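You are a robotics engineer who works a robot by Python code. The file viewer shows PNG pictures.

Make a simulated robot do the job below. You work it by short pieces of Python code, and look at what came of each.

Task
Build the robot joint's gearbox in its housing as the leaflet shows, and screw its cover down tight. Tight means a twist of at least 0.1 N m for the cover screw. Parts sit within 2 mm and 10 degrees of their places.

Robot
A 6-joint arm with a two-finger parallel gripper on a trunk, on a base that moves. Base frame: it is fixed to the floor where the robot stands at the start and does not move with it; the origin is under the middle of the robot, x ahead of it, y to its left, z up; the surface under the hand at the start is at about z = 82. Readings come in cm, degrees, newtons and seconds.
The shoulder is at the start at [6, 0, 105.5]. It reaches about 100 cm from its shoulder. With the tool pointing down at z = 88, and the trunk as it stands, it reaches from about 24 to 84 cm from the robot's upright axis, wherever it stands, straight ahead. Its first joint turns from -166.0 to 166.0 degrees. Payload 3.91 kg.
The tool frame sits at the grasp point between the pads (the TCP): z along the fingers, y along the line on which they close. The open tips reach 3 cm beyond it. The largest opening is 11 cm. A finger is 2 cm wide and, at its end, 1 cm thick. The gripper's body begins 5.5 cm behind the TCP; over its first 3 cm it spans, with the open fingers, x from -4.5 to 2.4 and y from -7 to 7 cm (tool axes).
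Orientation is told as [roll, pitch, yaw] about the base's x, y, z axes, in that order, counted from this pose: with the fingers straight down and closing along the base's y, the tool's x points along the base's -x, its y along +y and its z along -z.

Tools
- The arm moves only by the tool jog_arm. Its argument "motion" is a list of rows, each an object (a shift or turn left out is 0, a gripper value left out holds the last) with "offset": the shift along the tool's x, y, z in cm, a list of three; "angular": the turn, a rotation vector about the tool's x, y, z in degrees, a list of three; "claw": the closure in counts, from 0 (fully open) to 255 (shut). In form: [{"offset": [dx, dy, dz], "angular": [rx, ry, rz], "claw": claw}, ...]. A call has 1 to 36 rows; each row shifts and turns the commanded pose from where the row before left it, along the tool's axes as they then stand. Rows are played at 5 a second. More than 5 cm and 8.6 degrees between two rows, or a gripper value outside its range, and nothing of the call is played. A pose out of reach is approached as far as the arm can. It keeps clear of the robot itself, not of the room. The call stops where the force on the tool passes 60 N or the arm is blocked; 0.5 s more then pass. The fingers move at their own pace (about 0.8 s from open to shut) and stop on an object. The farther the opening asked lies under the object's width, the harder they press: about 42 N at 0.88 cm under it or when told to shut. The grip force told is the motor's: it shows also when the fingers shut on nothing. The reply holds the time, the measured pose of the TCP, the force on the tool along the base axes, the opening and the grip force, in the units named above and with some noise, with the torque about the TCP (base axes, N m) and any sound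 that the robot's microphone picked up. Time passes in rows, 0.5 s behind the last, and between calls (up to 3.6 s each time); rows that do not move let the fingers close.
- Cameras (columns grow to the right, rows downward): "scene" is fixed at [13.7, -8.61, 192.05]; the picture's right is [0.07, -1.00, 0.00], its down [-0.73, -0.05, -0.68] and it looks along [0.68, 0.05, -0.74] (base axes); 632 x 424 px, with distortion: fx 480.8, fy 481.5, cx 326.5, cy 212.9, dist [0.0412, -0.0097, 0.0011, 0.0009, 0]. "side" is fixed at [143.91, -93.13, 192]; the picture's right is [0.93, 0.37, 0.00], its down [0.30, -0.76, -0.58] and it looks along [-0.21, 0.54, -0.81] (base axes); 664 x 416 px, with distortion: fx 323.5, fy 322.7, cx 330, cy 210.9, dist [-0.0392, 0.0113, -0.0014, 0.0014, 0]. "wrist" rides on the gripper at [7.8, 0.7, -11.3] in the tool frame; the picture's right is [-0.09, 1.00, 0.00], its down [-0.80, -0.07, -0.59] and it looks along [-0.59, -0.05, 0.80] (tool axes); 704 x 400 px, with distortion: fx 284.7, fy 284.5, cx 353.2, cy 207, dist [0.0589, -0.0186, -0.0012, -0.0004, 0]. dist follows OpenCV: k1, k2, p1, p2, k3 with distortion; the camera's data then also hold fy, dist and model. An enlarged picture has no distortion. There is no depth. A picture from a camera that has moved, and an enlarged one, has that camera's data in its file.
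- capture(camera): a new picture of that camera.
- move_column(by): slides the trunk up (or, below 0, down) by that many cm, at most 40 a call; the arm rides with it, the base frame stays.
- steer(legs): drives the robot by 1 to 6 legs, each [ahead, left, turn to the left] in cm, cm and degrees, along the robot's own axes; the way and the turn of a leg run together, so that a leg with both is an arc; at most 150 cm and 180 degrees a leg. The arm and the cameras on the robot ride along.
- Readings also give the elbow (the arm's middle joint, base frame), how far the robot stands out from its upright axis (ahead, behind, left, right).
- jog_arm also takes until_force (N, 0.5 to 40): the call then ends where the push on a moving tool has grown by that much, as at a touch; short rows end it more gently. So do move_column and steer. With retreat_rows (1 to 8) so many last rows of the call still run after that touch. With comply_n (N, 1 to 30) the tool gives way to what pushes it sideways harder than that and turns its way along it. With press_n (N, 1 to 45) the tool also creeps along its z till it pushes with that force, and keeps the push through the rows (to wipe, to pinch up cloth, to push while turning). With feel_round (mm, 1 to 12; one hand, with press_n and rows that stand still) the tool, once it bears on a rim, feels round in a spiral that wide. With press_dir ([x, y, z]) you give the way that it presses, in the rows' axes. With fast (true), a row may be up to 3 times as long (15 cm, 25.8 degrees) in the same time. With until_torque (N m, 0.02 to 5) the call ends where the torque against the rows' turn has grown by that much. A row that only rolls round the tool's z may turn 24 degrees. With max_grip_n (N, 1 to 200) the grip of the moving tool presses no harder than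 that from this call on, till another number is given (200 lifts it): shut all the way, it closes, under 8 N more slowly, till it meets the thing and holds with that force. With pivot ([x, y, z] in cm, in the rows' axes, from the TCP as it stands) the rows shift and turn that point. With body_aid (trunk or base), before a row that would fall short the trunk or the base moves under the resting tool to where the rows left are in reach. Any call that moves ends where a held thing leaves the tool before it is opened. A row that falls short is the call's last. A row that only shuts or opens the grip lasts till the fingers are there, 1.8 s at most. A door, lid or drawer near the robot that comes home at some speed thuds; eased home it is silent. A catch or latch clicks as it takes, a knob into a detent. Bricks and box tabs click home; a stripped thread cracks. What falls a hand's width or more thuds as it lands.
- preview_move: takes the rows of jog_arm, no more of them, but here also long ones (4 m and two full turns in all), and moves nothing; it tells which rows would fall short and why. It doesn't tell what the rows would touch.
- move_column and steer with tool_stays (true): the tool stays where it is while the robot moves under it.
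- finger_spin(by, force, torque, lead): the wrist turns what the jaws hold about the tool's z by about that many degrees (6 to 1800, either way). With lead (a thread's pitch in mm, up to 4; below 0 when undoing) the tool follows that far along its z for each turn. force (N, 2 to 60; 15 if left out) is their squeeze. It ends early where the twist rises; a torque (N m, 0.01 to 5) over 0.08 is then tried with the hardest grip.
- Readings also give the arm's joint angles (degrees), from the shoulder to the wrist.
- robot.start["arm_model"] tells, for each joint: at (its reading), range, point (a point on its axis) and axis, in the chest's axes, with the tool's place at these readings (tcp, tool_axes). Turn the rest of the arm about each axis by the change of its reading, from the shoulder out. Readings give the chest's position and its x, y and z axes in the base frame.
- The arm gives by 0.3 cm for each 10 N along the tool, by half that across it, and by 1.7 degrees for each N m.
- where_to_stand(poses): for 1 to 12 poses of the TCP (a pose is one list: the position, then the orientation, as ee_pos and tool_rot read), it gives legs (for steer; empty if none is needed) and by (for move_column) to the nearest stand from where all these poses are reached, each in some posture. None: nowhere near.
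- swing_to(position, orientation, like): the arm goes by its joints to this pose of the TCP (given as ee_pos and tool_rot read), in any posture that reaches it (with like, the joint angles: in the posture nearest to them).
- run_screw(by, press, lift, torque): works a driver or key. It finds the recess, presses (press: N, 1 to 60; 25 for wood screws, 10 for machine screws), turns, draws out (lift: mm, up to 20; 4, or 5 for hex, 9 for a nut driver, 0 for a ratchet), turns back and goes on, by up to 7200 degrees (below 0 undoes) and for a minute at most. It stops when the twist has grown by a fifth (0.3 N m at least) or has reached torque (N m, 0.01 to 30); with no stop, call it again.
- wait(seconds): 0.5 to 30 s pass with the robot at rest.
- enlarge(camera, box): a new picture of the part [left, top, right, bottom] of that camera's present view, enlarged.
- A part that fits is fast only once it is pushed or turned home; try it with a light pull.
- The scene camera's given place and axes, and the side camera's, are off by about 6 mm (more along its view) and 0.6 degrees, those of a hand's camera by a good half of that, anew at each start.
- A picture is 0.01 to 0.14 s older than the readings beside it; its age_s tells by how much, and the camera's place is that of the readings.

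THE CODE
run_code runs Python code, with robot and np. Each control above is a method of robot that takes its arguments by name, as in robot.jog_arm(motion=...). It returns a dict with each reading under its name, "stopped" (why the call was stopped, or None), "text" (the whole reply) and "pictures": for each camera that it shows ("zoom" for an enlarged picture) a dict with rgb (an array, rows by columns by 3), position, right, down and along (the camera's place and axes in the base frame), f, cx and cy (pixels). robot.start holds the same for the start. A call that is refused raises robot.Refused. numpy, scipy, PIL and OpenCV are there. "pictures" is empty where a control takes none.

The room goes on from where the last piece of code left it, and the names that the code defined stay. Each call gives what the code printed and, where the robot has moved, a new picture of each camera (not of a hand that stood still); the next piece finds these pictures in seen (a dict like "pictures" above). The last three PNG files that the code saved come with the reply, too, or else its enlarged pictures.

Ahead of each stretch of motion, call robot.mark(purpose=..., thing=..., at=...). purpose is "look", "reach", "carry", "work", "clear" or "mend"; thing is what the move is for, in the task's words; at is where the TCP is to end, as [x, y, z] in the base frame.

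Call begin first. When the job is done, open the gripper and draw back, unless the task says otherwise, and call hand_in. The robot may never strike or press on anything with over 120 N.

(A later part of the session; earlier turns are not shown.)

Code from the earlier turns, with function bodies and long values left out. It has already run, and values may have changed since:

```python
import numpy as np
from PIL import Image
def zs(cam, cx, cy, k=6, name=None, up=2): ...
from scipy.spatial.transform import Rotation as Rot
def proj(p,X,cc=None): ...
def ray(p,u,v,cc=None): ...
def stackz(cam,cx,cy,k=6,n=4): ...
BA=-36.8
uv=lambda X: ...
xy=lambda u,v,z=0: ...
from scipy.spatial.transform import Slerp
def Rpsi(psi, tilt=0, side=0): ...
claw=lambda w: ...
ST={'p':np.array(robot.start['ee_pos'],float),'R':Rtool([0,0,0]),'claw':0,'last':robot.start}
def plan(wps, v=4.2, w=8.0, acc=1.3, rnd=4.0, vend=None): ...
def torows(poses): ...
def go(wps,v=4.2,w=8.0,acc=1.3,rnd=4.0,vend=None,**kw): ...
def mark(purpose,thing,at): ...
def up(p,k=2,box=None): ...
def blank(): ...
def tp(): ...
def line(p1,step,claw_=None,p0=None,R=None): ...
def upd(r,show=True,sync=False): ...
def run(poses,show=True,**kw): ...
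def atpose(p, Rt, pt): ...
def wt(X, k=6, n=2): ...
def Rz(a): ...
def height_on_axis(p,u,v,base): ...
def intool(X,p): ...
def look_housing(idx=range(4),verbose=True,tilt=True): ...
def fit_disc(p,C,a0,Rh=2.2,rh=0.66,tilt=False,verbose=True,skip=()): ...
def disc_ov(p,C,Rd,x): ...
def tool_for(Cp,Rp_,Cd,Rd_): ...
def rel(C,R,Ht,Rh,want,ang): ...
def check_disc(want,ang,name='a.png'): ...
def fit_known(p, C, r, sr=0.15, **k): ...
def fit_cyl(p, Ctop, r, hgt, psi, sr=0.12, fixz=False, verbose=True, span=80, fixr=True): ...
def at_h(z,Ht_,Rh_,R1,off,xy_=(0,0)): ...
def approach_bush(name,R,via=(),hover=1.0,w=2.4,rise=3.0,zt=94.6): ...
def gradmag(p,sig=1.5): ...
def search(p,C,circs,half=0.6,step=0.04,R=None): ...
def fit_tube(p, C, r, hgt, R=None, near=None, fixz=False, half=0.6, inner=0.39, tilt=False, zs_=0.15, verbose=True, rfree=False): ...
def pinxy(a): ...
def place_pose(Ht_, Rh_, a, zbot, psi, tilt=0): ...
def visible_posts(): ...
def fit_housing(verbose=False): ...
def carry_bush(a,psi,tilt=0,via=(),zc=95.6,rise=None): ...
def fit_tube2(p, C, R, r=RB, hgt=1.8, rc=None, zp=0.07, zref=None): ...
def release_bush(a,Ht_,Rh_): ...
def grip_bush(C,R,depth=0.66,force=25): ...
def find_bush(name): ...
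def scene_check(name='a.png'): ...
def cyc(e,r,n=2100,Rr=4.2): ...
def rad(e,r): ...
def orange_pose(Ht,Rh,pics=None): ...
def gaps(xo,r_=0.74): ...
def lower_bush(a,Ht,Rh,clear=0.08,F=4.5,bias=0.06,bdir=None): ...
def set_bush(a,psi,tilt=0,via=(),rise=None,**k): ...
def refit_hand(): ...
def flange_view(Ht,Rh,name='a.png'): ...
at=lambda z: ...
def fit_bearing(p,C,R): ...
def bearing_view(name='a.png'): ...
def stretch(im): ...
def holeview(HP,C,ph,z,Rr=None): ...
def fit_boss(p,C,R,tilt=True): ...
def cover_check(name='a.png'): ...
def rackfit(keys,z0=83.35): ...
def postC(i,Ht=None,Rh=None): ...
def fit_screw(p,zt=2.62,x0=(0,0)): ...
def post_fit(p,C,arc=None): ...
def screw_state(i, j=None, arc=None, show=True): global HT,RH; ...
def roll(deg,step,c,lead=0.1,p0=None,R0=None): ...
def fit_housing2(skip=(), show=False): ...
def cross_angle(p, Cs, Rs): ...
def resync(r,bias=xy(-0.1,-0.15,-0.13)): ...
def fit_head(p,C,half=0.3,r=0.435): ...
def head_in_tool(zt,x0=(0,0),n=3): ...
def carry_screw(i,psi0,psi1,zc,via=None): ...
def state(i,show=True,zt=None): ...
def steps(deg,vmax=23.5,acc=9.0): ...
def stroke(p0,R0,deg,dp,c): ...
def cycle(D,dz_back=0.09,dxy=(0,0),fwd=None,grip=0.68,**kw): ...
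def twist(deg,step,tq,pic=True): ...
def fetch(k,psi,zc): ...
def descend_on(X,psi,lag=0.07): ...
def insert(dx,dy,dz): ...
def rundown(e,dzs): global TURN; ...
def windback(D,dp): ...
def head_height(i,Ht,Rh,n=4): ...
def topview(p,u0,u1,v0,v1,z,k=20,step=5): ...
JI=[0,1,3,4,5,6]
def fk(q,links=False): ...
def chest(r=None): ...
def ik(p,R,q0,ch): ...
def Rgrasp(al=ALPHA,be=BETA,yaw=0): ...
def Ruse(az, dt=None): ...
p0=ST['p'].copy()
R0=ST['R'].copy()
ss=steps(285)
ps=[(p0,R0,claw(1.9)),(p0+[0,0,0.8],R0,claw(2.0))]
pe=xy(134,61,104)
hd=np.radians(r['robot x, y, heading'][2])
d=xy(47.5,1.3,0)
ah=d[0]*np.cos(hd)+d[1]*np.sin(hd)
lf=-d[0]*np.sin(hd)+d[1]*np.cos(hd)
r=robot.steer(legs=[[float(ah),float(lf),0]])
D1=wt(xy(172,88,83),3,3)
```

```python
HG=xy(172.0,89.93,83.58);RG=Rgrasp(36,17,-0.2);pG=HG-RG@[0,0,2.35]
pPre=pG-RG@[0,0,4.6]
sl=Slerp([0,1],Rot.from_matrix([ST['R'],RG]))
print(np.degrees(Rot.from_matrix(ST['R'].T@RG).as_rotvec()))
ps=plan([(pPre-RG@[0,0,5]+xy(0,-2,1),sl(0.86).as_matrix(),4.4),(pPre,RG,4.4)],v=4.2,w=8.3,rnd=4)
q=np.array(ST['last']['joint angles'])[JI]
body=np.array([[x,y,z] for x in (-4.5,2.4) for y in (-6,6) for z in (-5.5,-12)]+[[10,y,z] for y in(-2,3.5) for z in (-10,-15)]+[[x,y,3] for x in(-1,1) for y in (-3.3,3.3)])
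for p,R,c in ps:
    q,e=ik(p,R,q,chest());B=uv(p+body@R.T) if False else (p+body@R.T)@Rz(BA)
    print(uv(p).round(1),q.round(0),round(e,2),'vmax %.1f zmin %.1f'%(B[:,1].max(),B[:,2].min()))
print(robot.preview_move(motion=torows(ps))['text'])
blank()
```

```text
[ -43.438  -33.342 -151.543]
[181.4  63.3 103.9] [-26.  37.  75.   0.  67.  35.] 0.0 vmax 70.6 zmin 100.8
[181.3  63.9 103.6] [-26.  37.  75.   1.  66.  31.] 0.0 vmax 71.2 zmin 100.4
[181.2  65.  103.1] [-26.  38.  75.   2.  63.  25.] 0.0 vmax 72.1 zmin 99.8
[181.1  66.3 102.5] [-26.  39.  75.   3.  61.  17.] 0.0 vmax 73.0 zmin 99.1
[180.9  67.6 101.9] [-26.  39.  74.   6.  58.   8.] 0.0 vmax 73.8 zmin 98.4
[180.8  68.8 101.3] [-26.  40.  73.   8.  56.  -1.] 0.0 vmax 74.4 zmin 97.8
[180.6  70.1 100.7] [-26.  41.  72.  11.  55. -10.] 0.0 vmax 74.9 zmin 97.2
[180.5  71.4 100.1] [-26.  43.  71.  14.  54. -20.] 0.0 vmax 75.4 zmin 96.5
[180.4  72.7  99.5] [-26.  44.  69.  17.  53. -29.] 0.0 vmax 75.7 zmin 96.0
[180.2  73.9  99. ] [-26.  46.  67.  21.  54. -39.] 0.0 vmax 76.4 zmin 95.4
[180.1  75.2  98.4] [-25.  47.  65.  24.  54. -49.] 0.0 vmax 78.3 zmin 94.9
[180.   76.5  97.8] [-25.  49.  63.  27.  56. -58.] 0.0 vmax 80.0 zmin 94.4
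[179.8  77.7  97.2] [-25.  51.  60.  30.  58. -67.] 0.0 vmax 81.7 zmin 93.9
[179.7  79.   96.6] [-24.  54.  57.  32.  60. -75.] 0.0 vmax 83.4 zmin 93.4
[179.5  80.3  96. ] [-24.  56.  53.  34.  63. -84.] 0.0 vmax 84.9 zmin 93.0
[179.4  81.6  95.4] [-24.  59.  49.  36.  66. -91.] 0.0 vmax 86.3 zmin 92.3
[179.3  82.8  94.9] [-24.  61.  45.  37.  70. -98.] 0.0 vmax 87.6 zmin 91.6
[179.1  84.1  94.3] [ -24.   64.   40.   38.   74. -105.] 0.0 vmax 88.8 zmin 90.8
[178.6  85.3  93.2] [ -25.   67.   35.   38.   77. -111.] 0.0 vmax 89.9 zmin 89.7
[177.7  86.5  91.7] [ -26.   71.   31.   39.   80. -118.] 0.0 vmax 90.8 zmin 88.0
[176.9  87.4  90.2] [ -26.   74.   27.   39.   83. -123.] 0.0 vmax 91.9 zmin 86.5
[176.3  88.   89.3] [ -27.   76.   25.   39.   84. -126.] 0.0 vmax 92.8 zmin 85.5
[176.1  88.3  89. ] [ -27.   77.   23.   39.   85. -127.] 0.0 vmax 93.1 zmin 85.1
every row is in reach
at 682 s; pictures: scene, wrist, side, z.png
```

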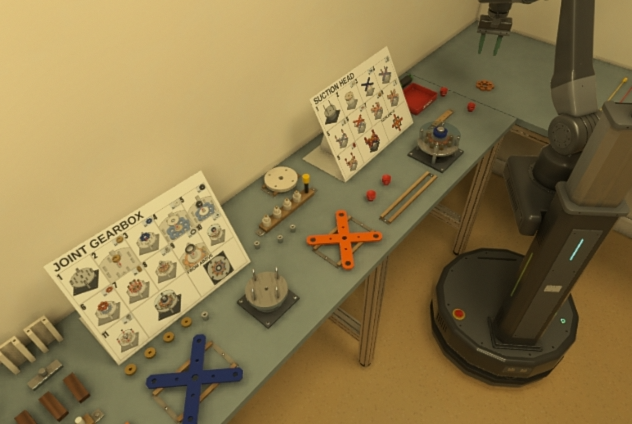

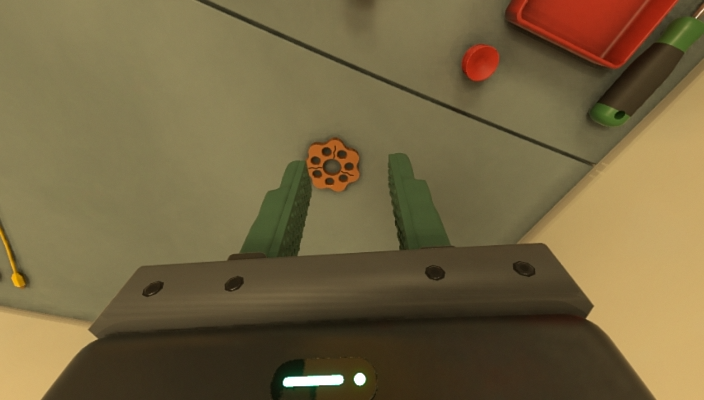

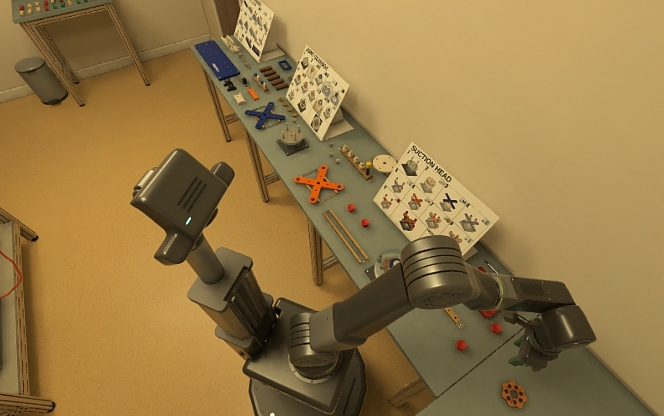

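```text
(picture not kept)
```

```python
Wc=zs('wrist',352,200,1.0);Wc=atpose(Wc,np.eye(3),np.zeros(3))
for (u,v) in [(140,265),(541,243),(90,330),(593,307)]:
    p=atpose(robot.start['pictures']['wrist'],np.eye(3),np.zeros(3));t_,d=ray(p,u,v);print((t_+d*(2.4-t_[0])/d[0]).round(2))
BETA=12;ZG=2.55
RG=Rgrasp(36,BETA,-0.2);pG=HG-RG@[0,0,ZG]
pPre=pG-RG@[0,0,3.6]
sl=Slerp([0,1],Rot.from_matrix([ST['R'],RG]))
ps=plan([(pPre-RG@[0,0,5]+xy(0,-2.5,1),sl(0.86).as_matrix(),4.4),(pPre,RG,4.4)],v=4.2,w=8.3,rnd=4)
print(max(((p+body@R.T)@Rz(BA))[:,1].max() for p,R,c in ps))
mark('reach','screwdriver',pG)
r=run(ps[:-4]+ps[-4:],until_force=None) if False else run(ps)
resync(r)
D2=wt(HG+xy(-4,0,0),2.2,3);up(D2,2).save('a.png')
```

```text
[ 2.4  -5.56 -5.64]
[ 2.4   5.38 -5.7 ]
[ 2.4 -5.5 -7.6]
[ 2.4   5.45 -7.61]
94.10189964120713
t 687.2 uvz [175.607  89.022  88.45 ] psi -179.7 cmd-meas [ 0.   -0.14 -0.  ] [ 0.3  -0.17 -0.45] F [-0.7, 0.0, 0.0] T [-0.05, 0.0, -0.01] w 4.35 gf 0.1 J [-28.3, 79.8, 0.0, 16.9, 37.0, 90.6, -121.4]
at 687 s; pictures: scene, wrist, side, a.png
```

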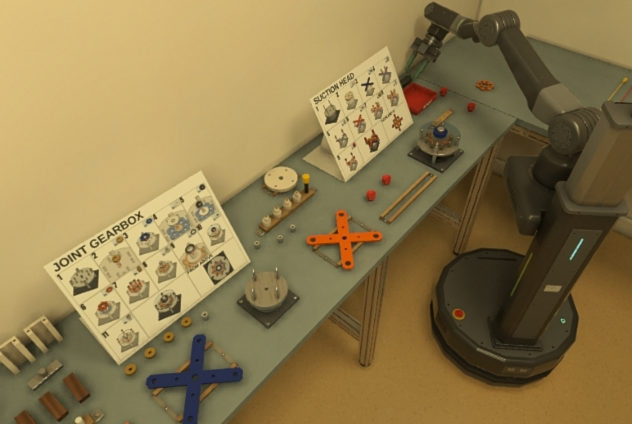

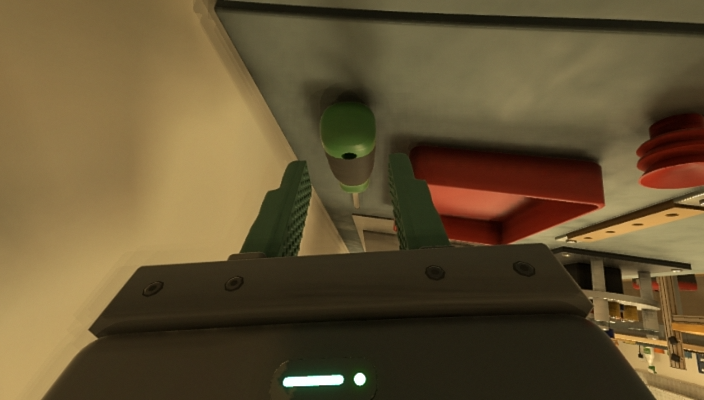

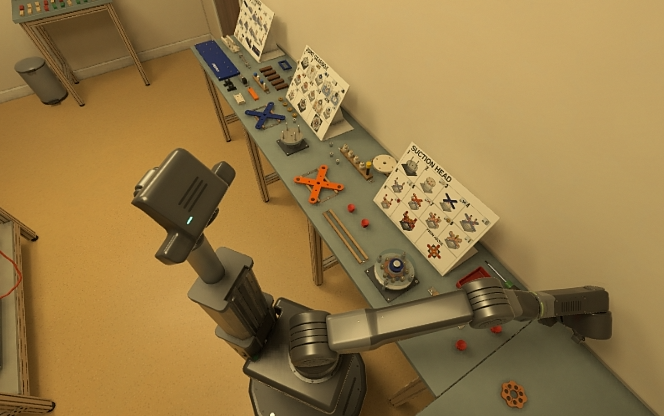

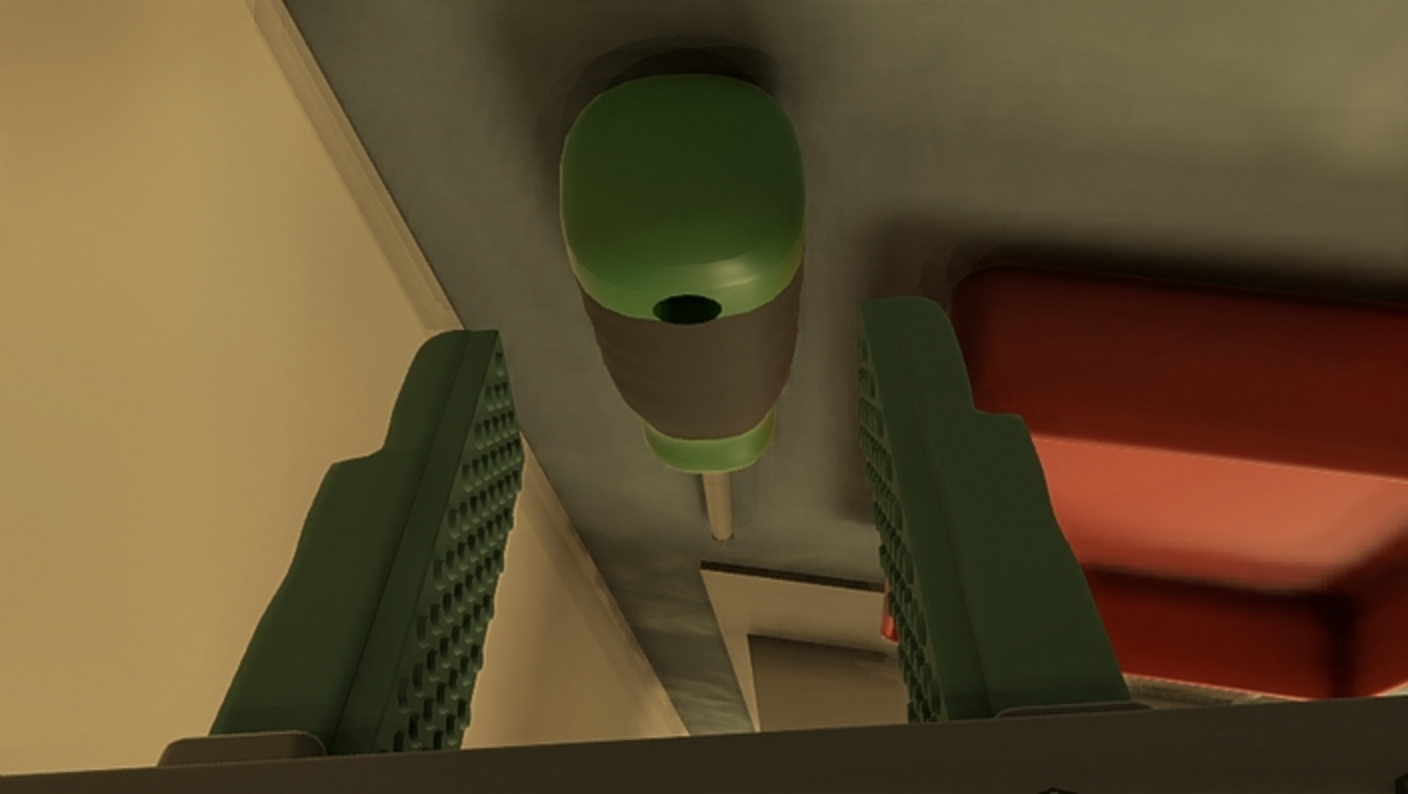

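```python
def px(p,u,v,k=2): return ray(p,(u+0.5)/k-0.5,(v+0.5)/k-0.5)
def tri2(r1,r2):
    s=np.linalg.lstsq(np.c_[r1[1],-r2[1]],r2[0]-r1[0],rcond=None)[0];a=r1[0]+r1[1]*s[0];b=r2[0]+r2[1]*s[1];return (a+b)/2,np.linalg.norm(a-b),b
Xh,miss,Xb=tri2(px(D1,901,547),px(D2,687,309));print('hole',uv(Xh),miss,uv(Xb),intool(Xb,D2))
for nm,(u,v),uu in [('L',(561,190),174.2),('R',(805,200),174.2),('tip',(722,541),155.8),('neck',(712,472),165.4),('bottom',(690,73),174.6)]:
    t_,d=px(D2,u,v);a,b=uv(t_),uv(t_+d)-uv(t_);s=(uu-a[0])/b[0];X=t_+d*s;print(nm,uv(X).round(2),intool(X,D2).round(2))
D3=wt(xy(157,89.9,83.6),6,3);up(D3,2).save('a.png')
```

```text
hole [173.958  89.545  85.049] 0.1680210202030464 [173.977  89.486  84.992] [0.748 0.072 3.637]
L [174.2   91.39  83.57] [ 1.97 -1.51  4.95]
R [174.2   88.17  83.37] [1.71 1.69 4.58]
tip [155.8   90.48  82.58] [-12.46  -0.4   16.38]
neck [165.4   89.88  84.08] [-5.63 -0.12  9.46]
bottom [174.6   89.89  81.88] [3.09 0.3  5.81]
at 687 s; pictures: a.png
```

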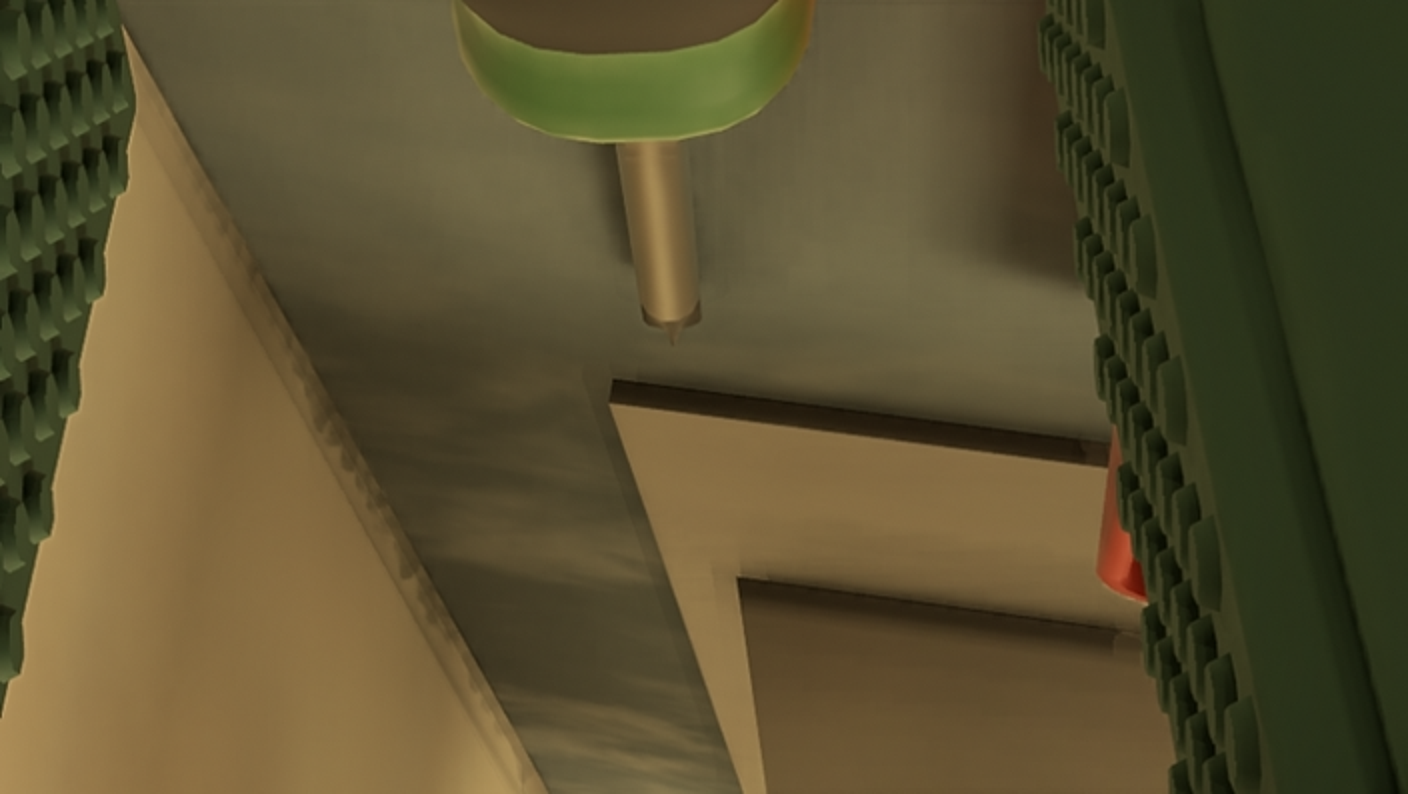

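```python
D4=wt(xy(175,86,82),1.6,3)
topview(D4,166,184,78,98,81.75,45,1).save('a.png');print(uv(D4['position']))
up(D4,2).save('b.png')
```

```text
[188.49   87.255  92.651]
at 687 s; pictures: a.png, b.png
```

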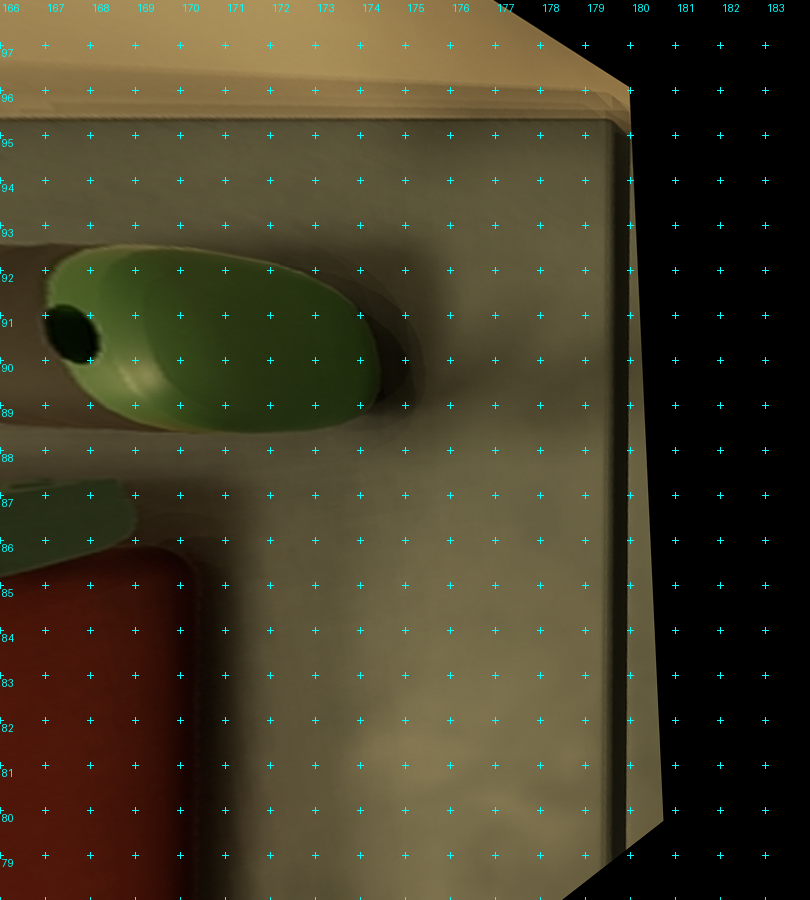

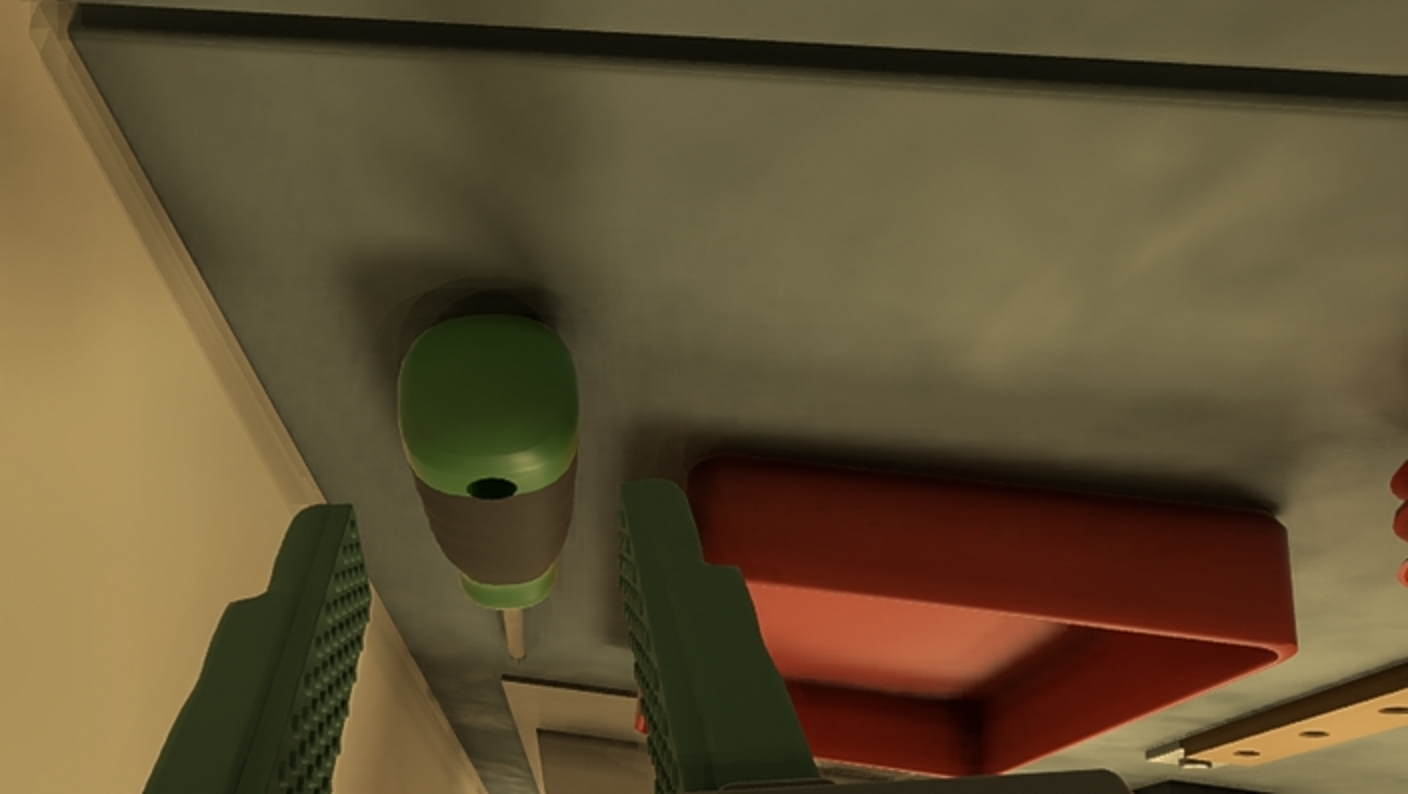

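```python
R0=ST['R'].copy();pG2=ST['p']+R0@[0,0.04,3.6]
L=line(ST['p']+R0@[0,0.03,2.8],0.7)+line(pG2,0.25,p0=ST['p']+R0@[0,0.03,2.8]);ws=np.linspace(4.2,3.9,len(L))
r=run([(p,R0,claw(w)) for (p,R,c),w in zip(L,ws)],until_force=5)
if not r['stopped']:
    r=run([(pG2,R0,255)]*2,max_grip_n=200)
PICK=dict(p=ST['p'].copy(),R=ST['R'].copy(),r=r)
D5=wt(HG+xy(-4,0,0),2.2,3);up(D5,2).save('a.png')
```

```text
t 689.6 uvz [173.517  89.494  85.6  ] psi -179.9 cmd-meas [-0.12 -0.07 -0.14] [-0.07  0.04 -0.14] F [0.0, 0.2, 0.9] T [-0.02, -0.03, 0.01] w 3.92 gf 0.0 J [-29.8, 80.9, 0.0, 19.2, 37.3, 86.7, -122.2]
t 691.3 uvz [173.533  89.406  85.71 ] psi -179.9 cmd-meas [-0.14  0.02 -0.25] [-0.05  0.25 -0.09] F [0.1, 0.7, 0.1] T [-0.04, -0.07, -0.02] w 3.11 gf 41.7 J [-29.8, 80.8, 0.0, 19.2, 37.1, 86.8, -122.1]
['mean force: [-0.12, -0.03, 0.19]']
at 691 s; pictures: scene, wrist, side, a.png
```

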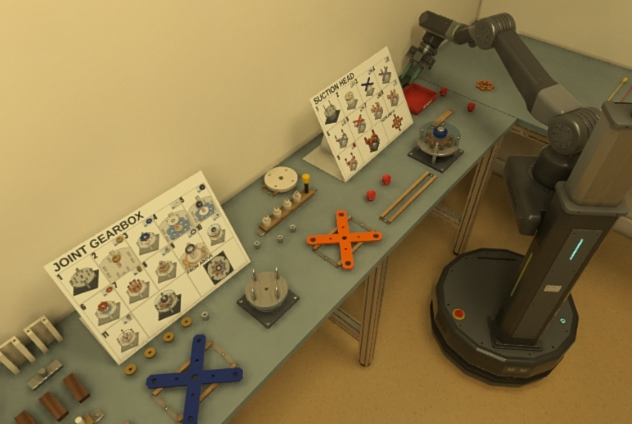

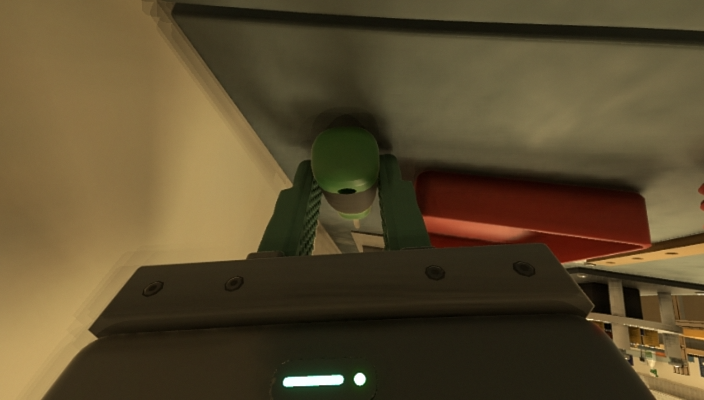

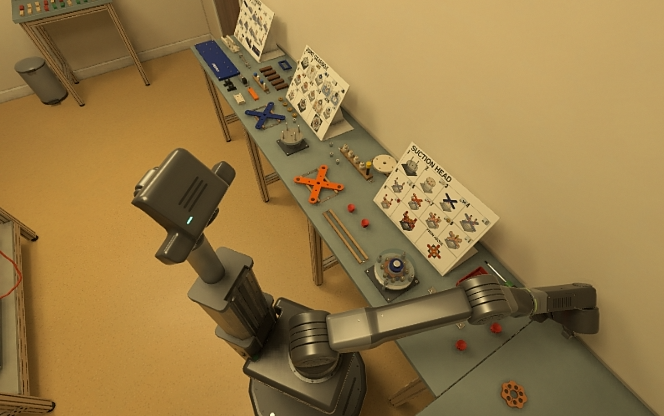

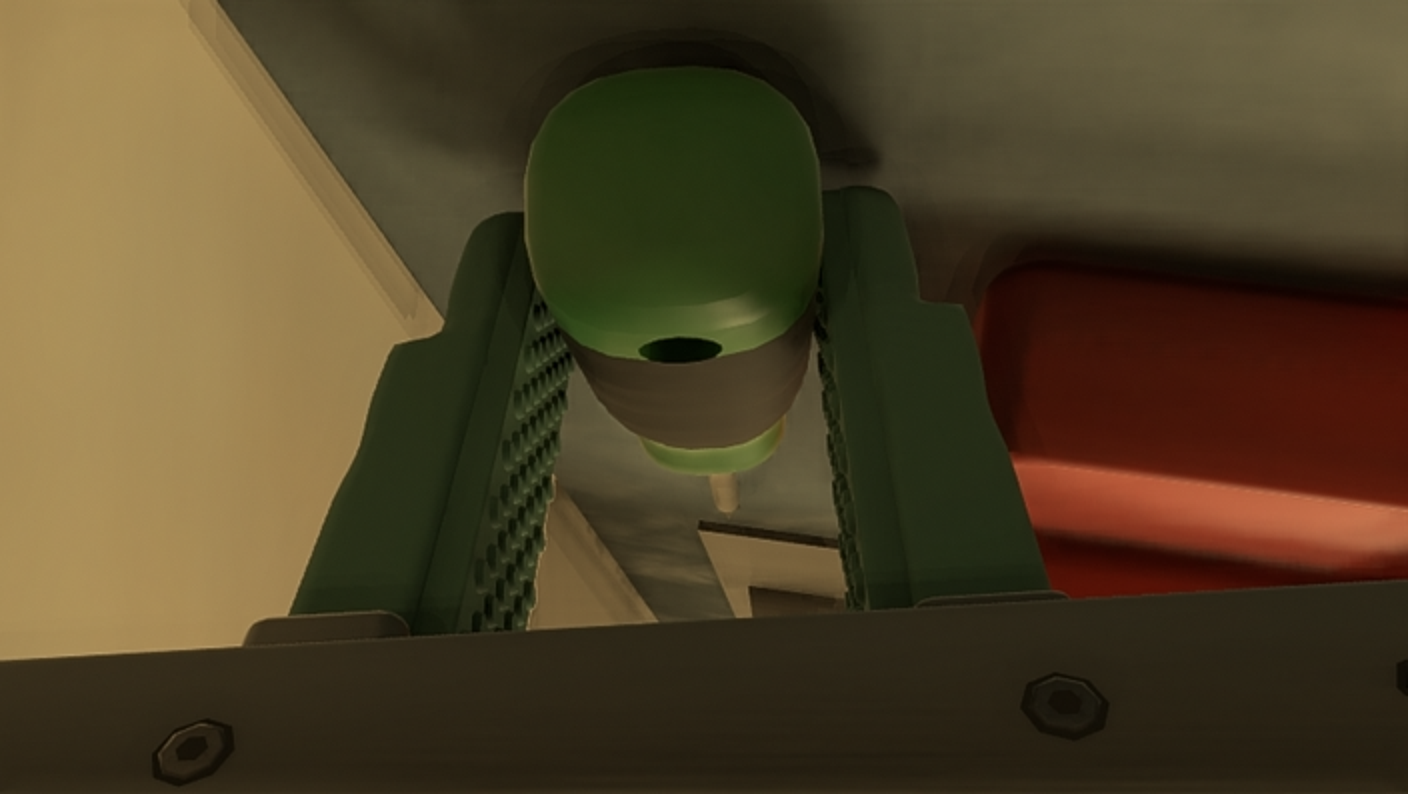

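```python
D6=wt(xy(157,90.3,82.5),6,3);up(D6,2).crop((400,150,1000,650)).save('a.png')
t_,d=px(D5,725,516);a,b=uv(t_),uv(t_+d)-uv(t_);X=t_+d*(155.3-a[0])/b[0];TIP=intool(X,D5);print(uv(X),TIP)
rs=[px(D5,526,215),px(D5,823,215)];Xs=[]
for t_,d in rs:
    a,b=uv(t_),uv(t_+d)-uv(t_);Xs.append(t_+d*(174.2-a[0])/b[0])
REAR=intool(np.mean(Xs,0),D5);DT=(TIP-REAR)/np.linalg.norm(TIP-REAR);print(REAR,DT,np.degrees(np.arctan2(DT[2],-DT[0])),np.linalg.norm(Xs[0]-Xs[1]))
def leaf_gap(B):
    # distance of bench-frame points from the leaflet's slab
    A=np.array([72,81.9]);E=np.array([87,108.5]);w=B[:,1:]-A;s=np.clip(w@(E-A)/((E-A)@(E-A)),0,1)
    dvz=np.linalg.norm(w-s[:,None]*(E-A),axis=1);du=np.maximum(0,np.maximum(B[:,0]-151,108.5-B[:,0]));return np.hypot(dvz,du).min()
def check(ps,every=1):
    q=np.array(ST['last']['joint angles'])[JI];pc,Rc=chest()
    for k,(p,R,c) in enumerate(ps):
        q,e=ik(p,R,q,chest());L=fk(q,True)[2];el,wr=pc+Rc@L[2],pc+Rc@L[4]
        B=(p+np.vstack([body,np.linspace([0,0,2.5],TIP,6)])@R.T)@Rz(BA);A=np.linspace(el,wr,8)@Rz(BA)
        if k%every==0 or k==len(ps)-1:print(k,'tip',uv(p+R@TIP).round(1),q.round(0),round(e,1),'vmax %.1f zmin %.1f leaf %.1f arm-leaf %.1f'%(B[:,1].max(),B[:,2].min(),leaf_gap(B),leaf_gap(A)))
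HT=xy(141.3,56.6,90.3)
def bytip(X,R): return X-R@TIP
R0=ST['R'].copy();p0=ST['p'].copy();RU=Ruse(48);sl=Slerp([0,1],Rot.from_matrix([R0,RU]));print(np.degrees(Rot.from_matrix(R0.T@RU).magnitude()))
f=lambda s:sl(s).as_matrix()
ps=plan([(p0+xy(0,-1.5,6.5),R0,None),(bytip(xy(158,68,96),f(0.45)),f(0.45),None),(bytip(postC(1)+xy(1.5,0,6.5),f(0.93)),f(0.93),None),(bytip(postC(1)+[0,0,3.4],RU),RU,None)],v=3.8,w=6.5,acc=0.9,rnd=5)
check(ps,2);print(len(ps),robot.preview_move(motion=torows(ps[:36]))['text'])
```

```text
[155.3    90.508  82.576] [-12.863  -0.469  13.083]
[1.774 0.018 1.072] [-0.773 -0.026  0.634] 39.37369089421123 3.231451293308518
93.88594289683684
0 tip [155.3  90.4  83.2] [ -30.   80.   20.   37.   86. -122.] 0.0 vmax 94.5 zmin 82.4 leaf 16.0 arm-leaf 29.2
2 tip [155.3  89.4  86.9] [ -30.   76.   24.   37.   87. -122.] 0.0 vmax 93.6 zmin 86.2 leaf 13.4 arm-leaf 30.2
4 tip [155.2  84.8  90.2] [ -31.   64.   39.   32.   81. -127.] 0.0 vmax 89.7 zmin 90.2 leaf 8.2 arm-leaf 31.6
6 tip [155.6  78.5  92. ] [ -32.   50.   56.   24.   72. -132.] 0.0 vmax 84.1 zmin 92.0 leaf 4.7 arm-leaf 32.2
8 tip [156.7  72.5  94.1] [ -34.   38.   70.   15.   63. -134.] 0.0 vmax 78.4 zmin 94.1 leaf 7.9 arm-leaf 34.2
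10 tip [156.5  67.9  95.6] [ -39.   27.   82.    5.   55. -132.] 0.0 vmax 73.6 zmin 95.6 leaf 11.7 arm-leaf 36.1
12 tip [152.5  65.9  95.3] [ -51.   19.   93.   -9.   47. -118.] 0.0 vmax 71.1 zmin 95.3 leaf 12.0 arm-leaf 35.7
14 tip [148.3  64.4  95.3] [-64.  15. 102. -28.  46. -98.] 0.0 vmax 69.3 zmin 95.3 leaf 13.2 arm-leaf 37.4
16 tip [144.2  63.2  95.8] [-79.  13. 106. -44.  52. -80.] 0.0 vmax 67.5 zmin 95.8 leaf 14.5 arm-leaf 39.9
18 tip [140.5  62.4  96.3] [-91.  15. 107. -54.  61. -70.] 0.0 vmax 65.9 zmin 96.3 leaf 15.4 arm-leaf 41.8
20 tip [139.1  62.3  94.1] [-96.  19. 109. -59.  63. -63.] 0.0 vmax 65.3 zmin 94.1 leaf 14.4 arm-leaf 41.3
21 tip [138.9  62.3  93.7] [-97.  20. 109. -60.  63. -61.] 0.0 vmax 65.2 zmin 93.7 leaf 14.2 arm-leaf 41.1
22 every row is in reach
at 691 s; pictures: scene, wrist, side, a.png
```

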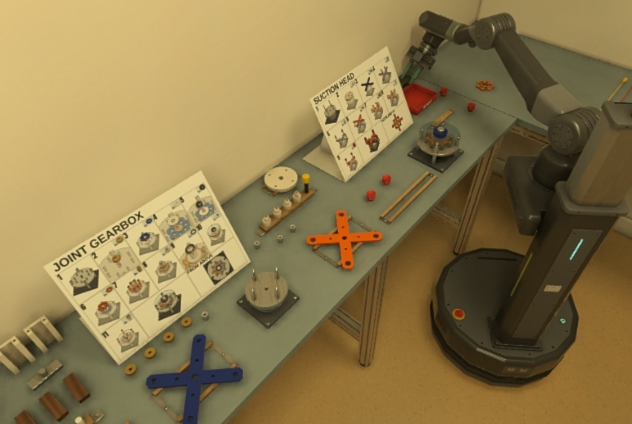

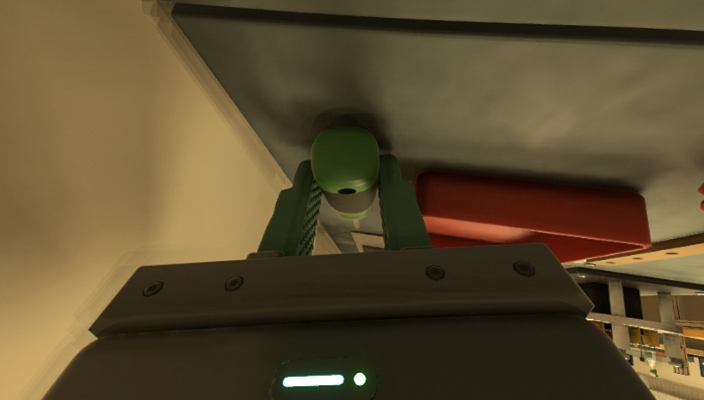

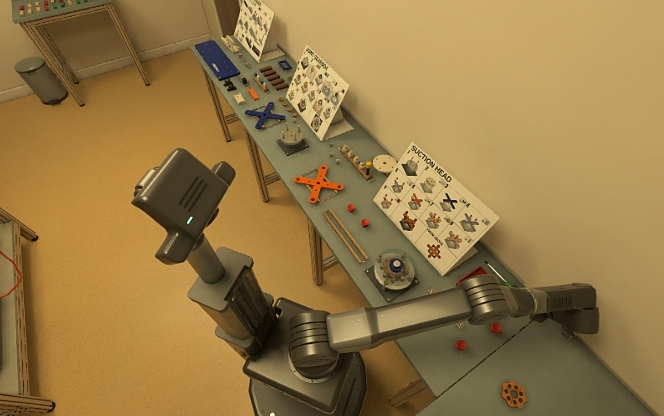

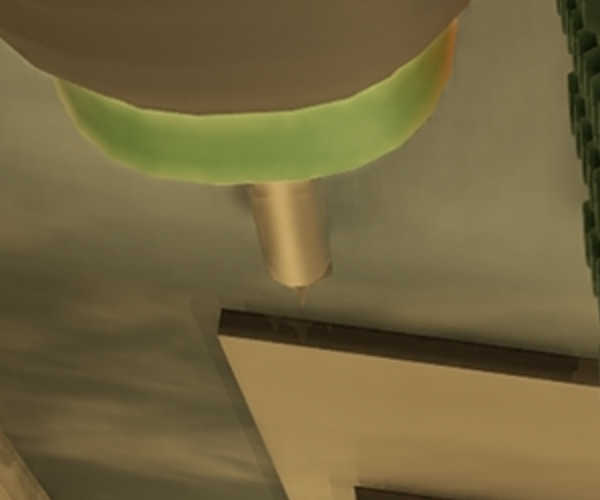

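```python
mark('carry','screwdriver',bytip(postC(1)+[0,0,0.8],RU))
r=run(ps);pcmd,Rcmd=ST['p'].copy(),ST['R'].copy()
T1=wt(ST['p']+ST['R']@TIP,6,3);up(T1,2).save('a.png')
A=stackz('side',394,268,6,3);B=stackz('scene',436,118,6,3)
up(A,2).save('b.png');up(B,2).save('c.png')
```

```text
t 696.7 uvz [138.044  60.822 112.04 ] psi -130.6 cmd-meas [-0.39  0.03 -0.08] [ 0.07 -0.09 -0.24] F [0.4, 0.4, -0.7] T [0.03, -0.01, -0.02] w 3.1 gf 42.3 J [-95.6, 19.5, 0.0, 110.2, -60.5, 62.0, -61.8]
at 697 s; pictures: scene, wrist, side, a.png, b.png, c.png
```

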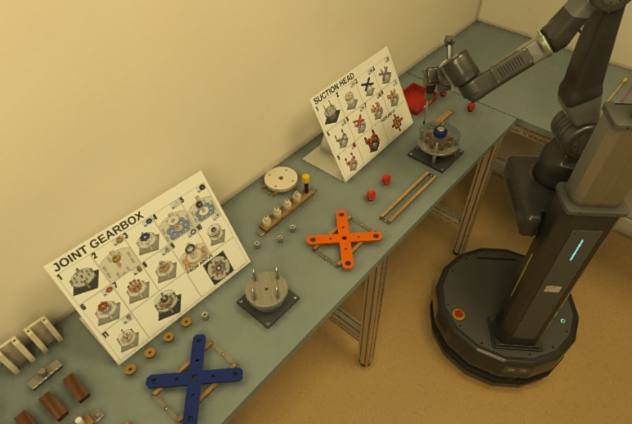

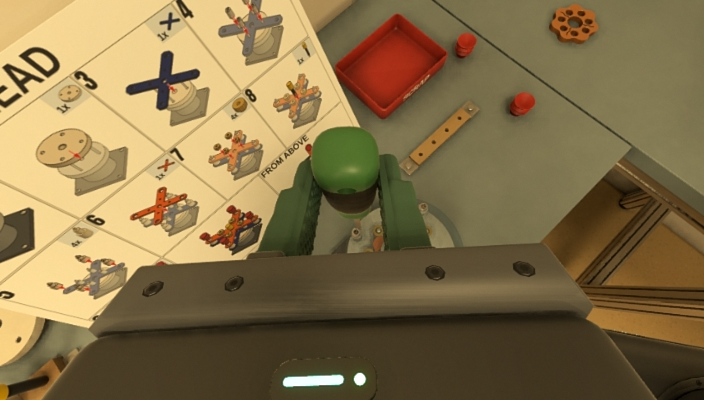

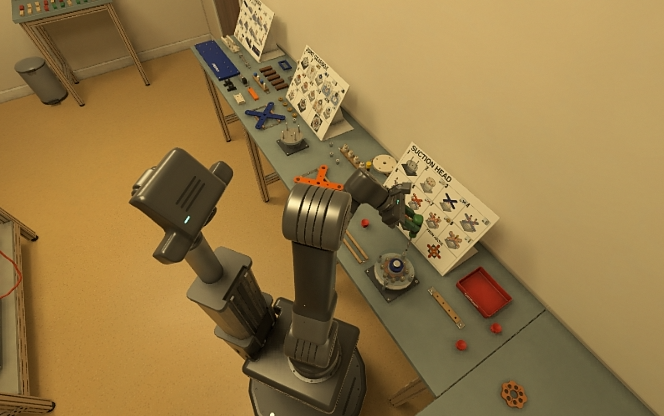

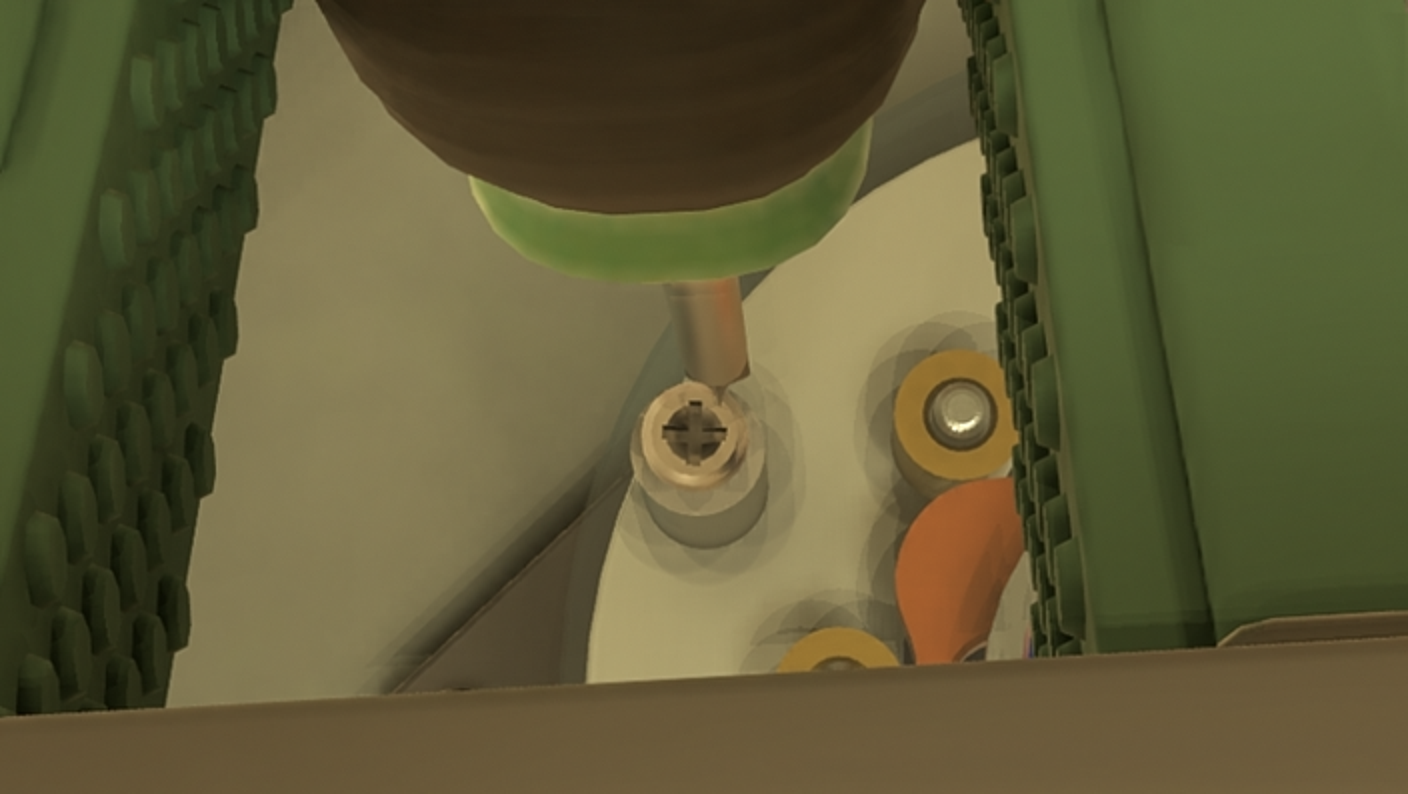

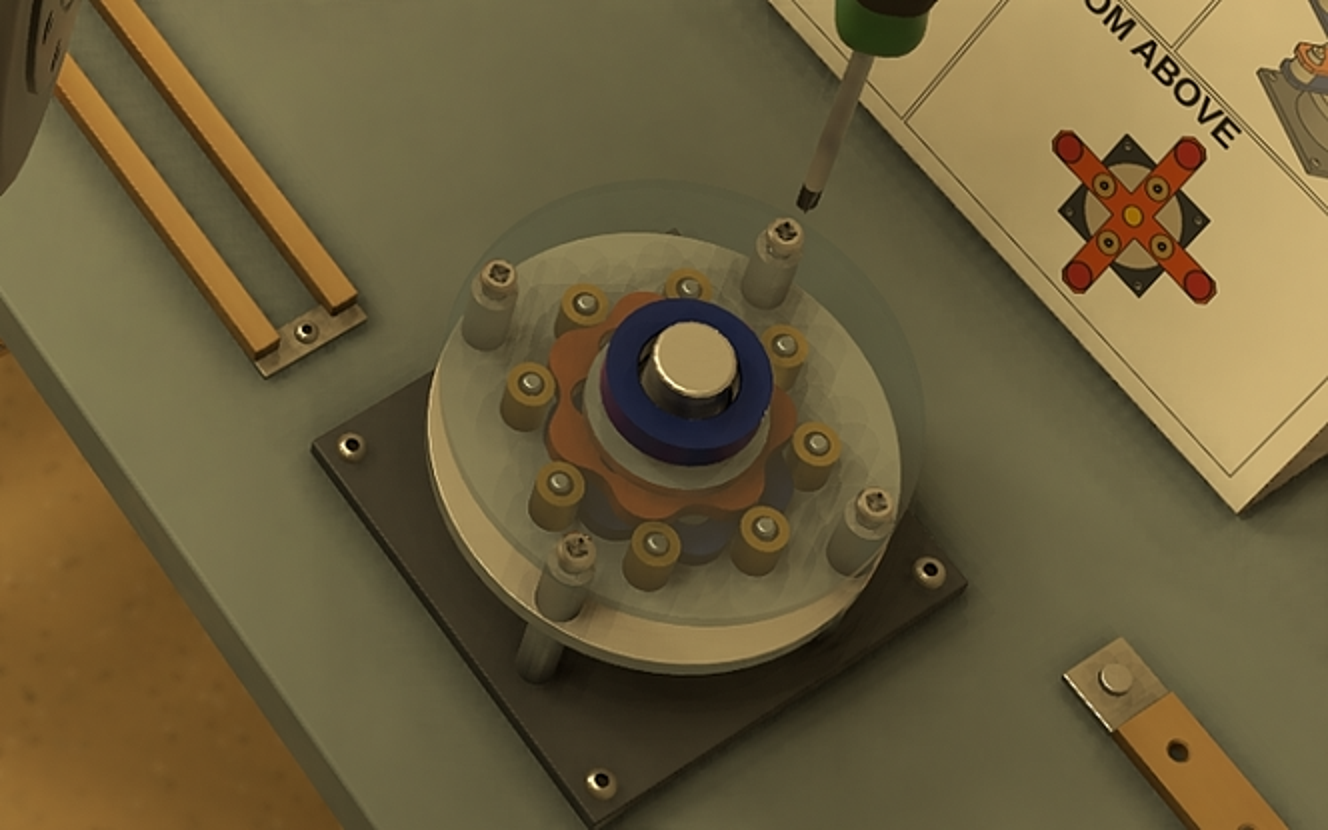

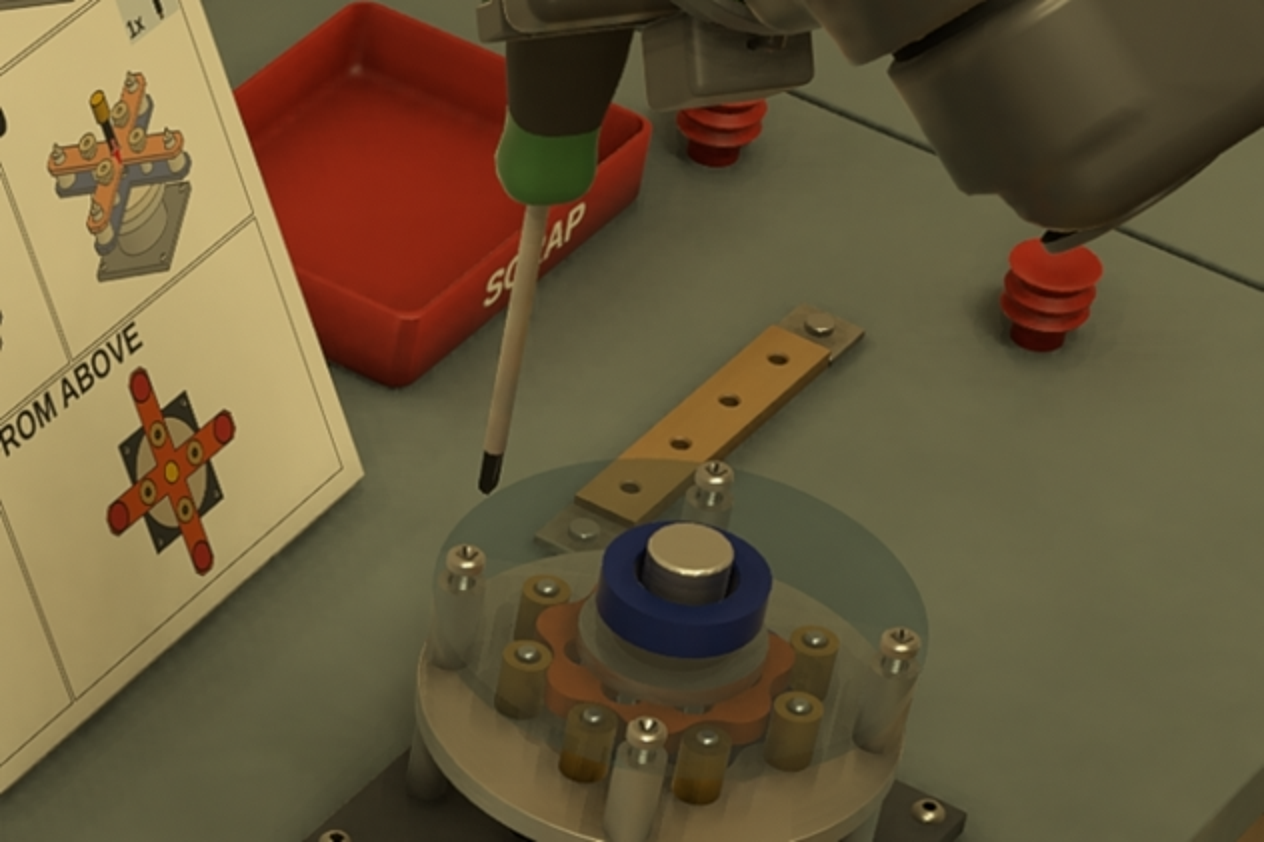

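```python
def tr(a,b): 
    X,m,_=tri2(px(A,*a),px(B,*b));return X,m
Xt,m1=tr((804,212),(486,493));Xh,m2=tr((786,231),(466,555));print(uv(Xt),m1,uv(Xh),m2,uv(Xt-Xh))
# blade direction from the two image lines
def plane(p,a,b):
    n=np.cross(px(p,*a)[1],px(p,*b)[1]);return n/np.linalg.norm(n)
dv=np.cross(plane(A,(812,187),(860,58)),plane(B,(493,452),(536,210)));dv/=np.linalg.norm(dv)*np.sign(dv[2]);print('axis',uv(dv),np.degrees(np.arccos(dv[2])))
Image.fromarray(np.hstack([np.array(up(A,8).crop((2950,600,3450,1100))),np.array(up(B,8).crop((1650,1800,2150,2300))),np.array(up(T1,6).crop((1850,900,2350,1400)))])).save('a.png')
t_,d=px(T1,695,432);Hw=t_+d*(91.3-t_[2])/d[2];print('head by wrist',uv(Hw),'tip',uv(ST['p']+ST['R']@TIP),uv(T1['position']))
print(proj(T1,Hw+Xt-Xh)*2+0.5,proj(T1,ST['p']+ST['R']@TIP)*2+0.5)
```

```text
[139.197  62.359  92.732] 0.031031243203229475 [138.787  62.458  90.766] 0.04283692639160095 [ 0.41  -0.099  1.966]
axis [-0.012 -0.002  1.   ] 0.7202565653842385
head by wrist [138.852  62.493  91.3  ] tip [138.927  62.328  93.711] [135.45   57.75  125.208]
[[726.513 376.26 ]] [[704.671 397.342]]
at 697 s; pictures: a.png
```

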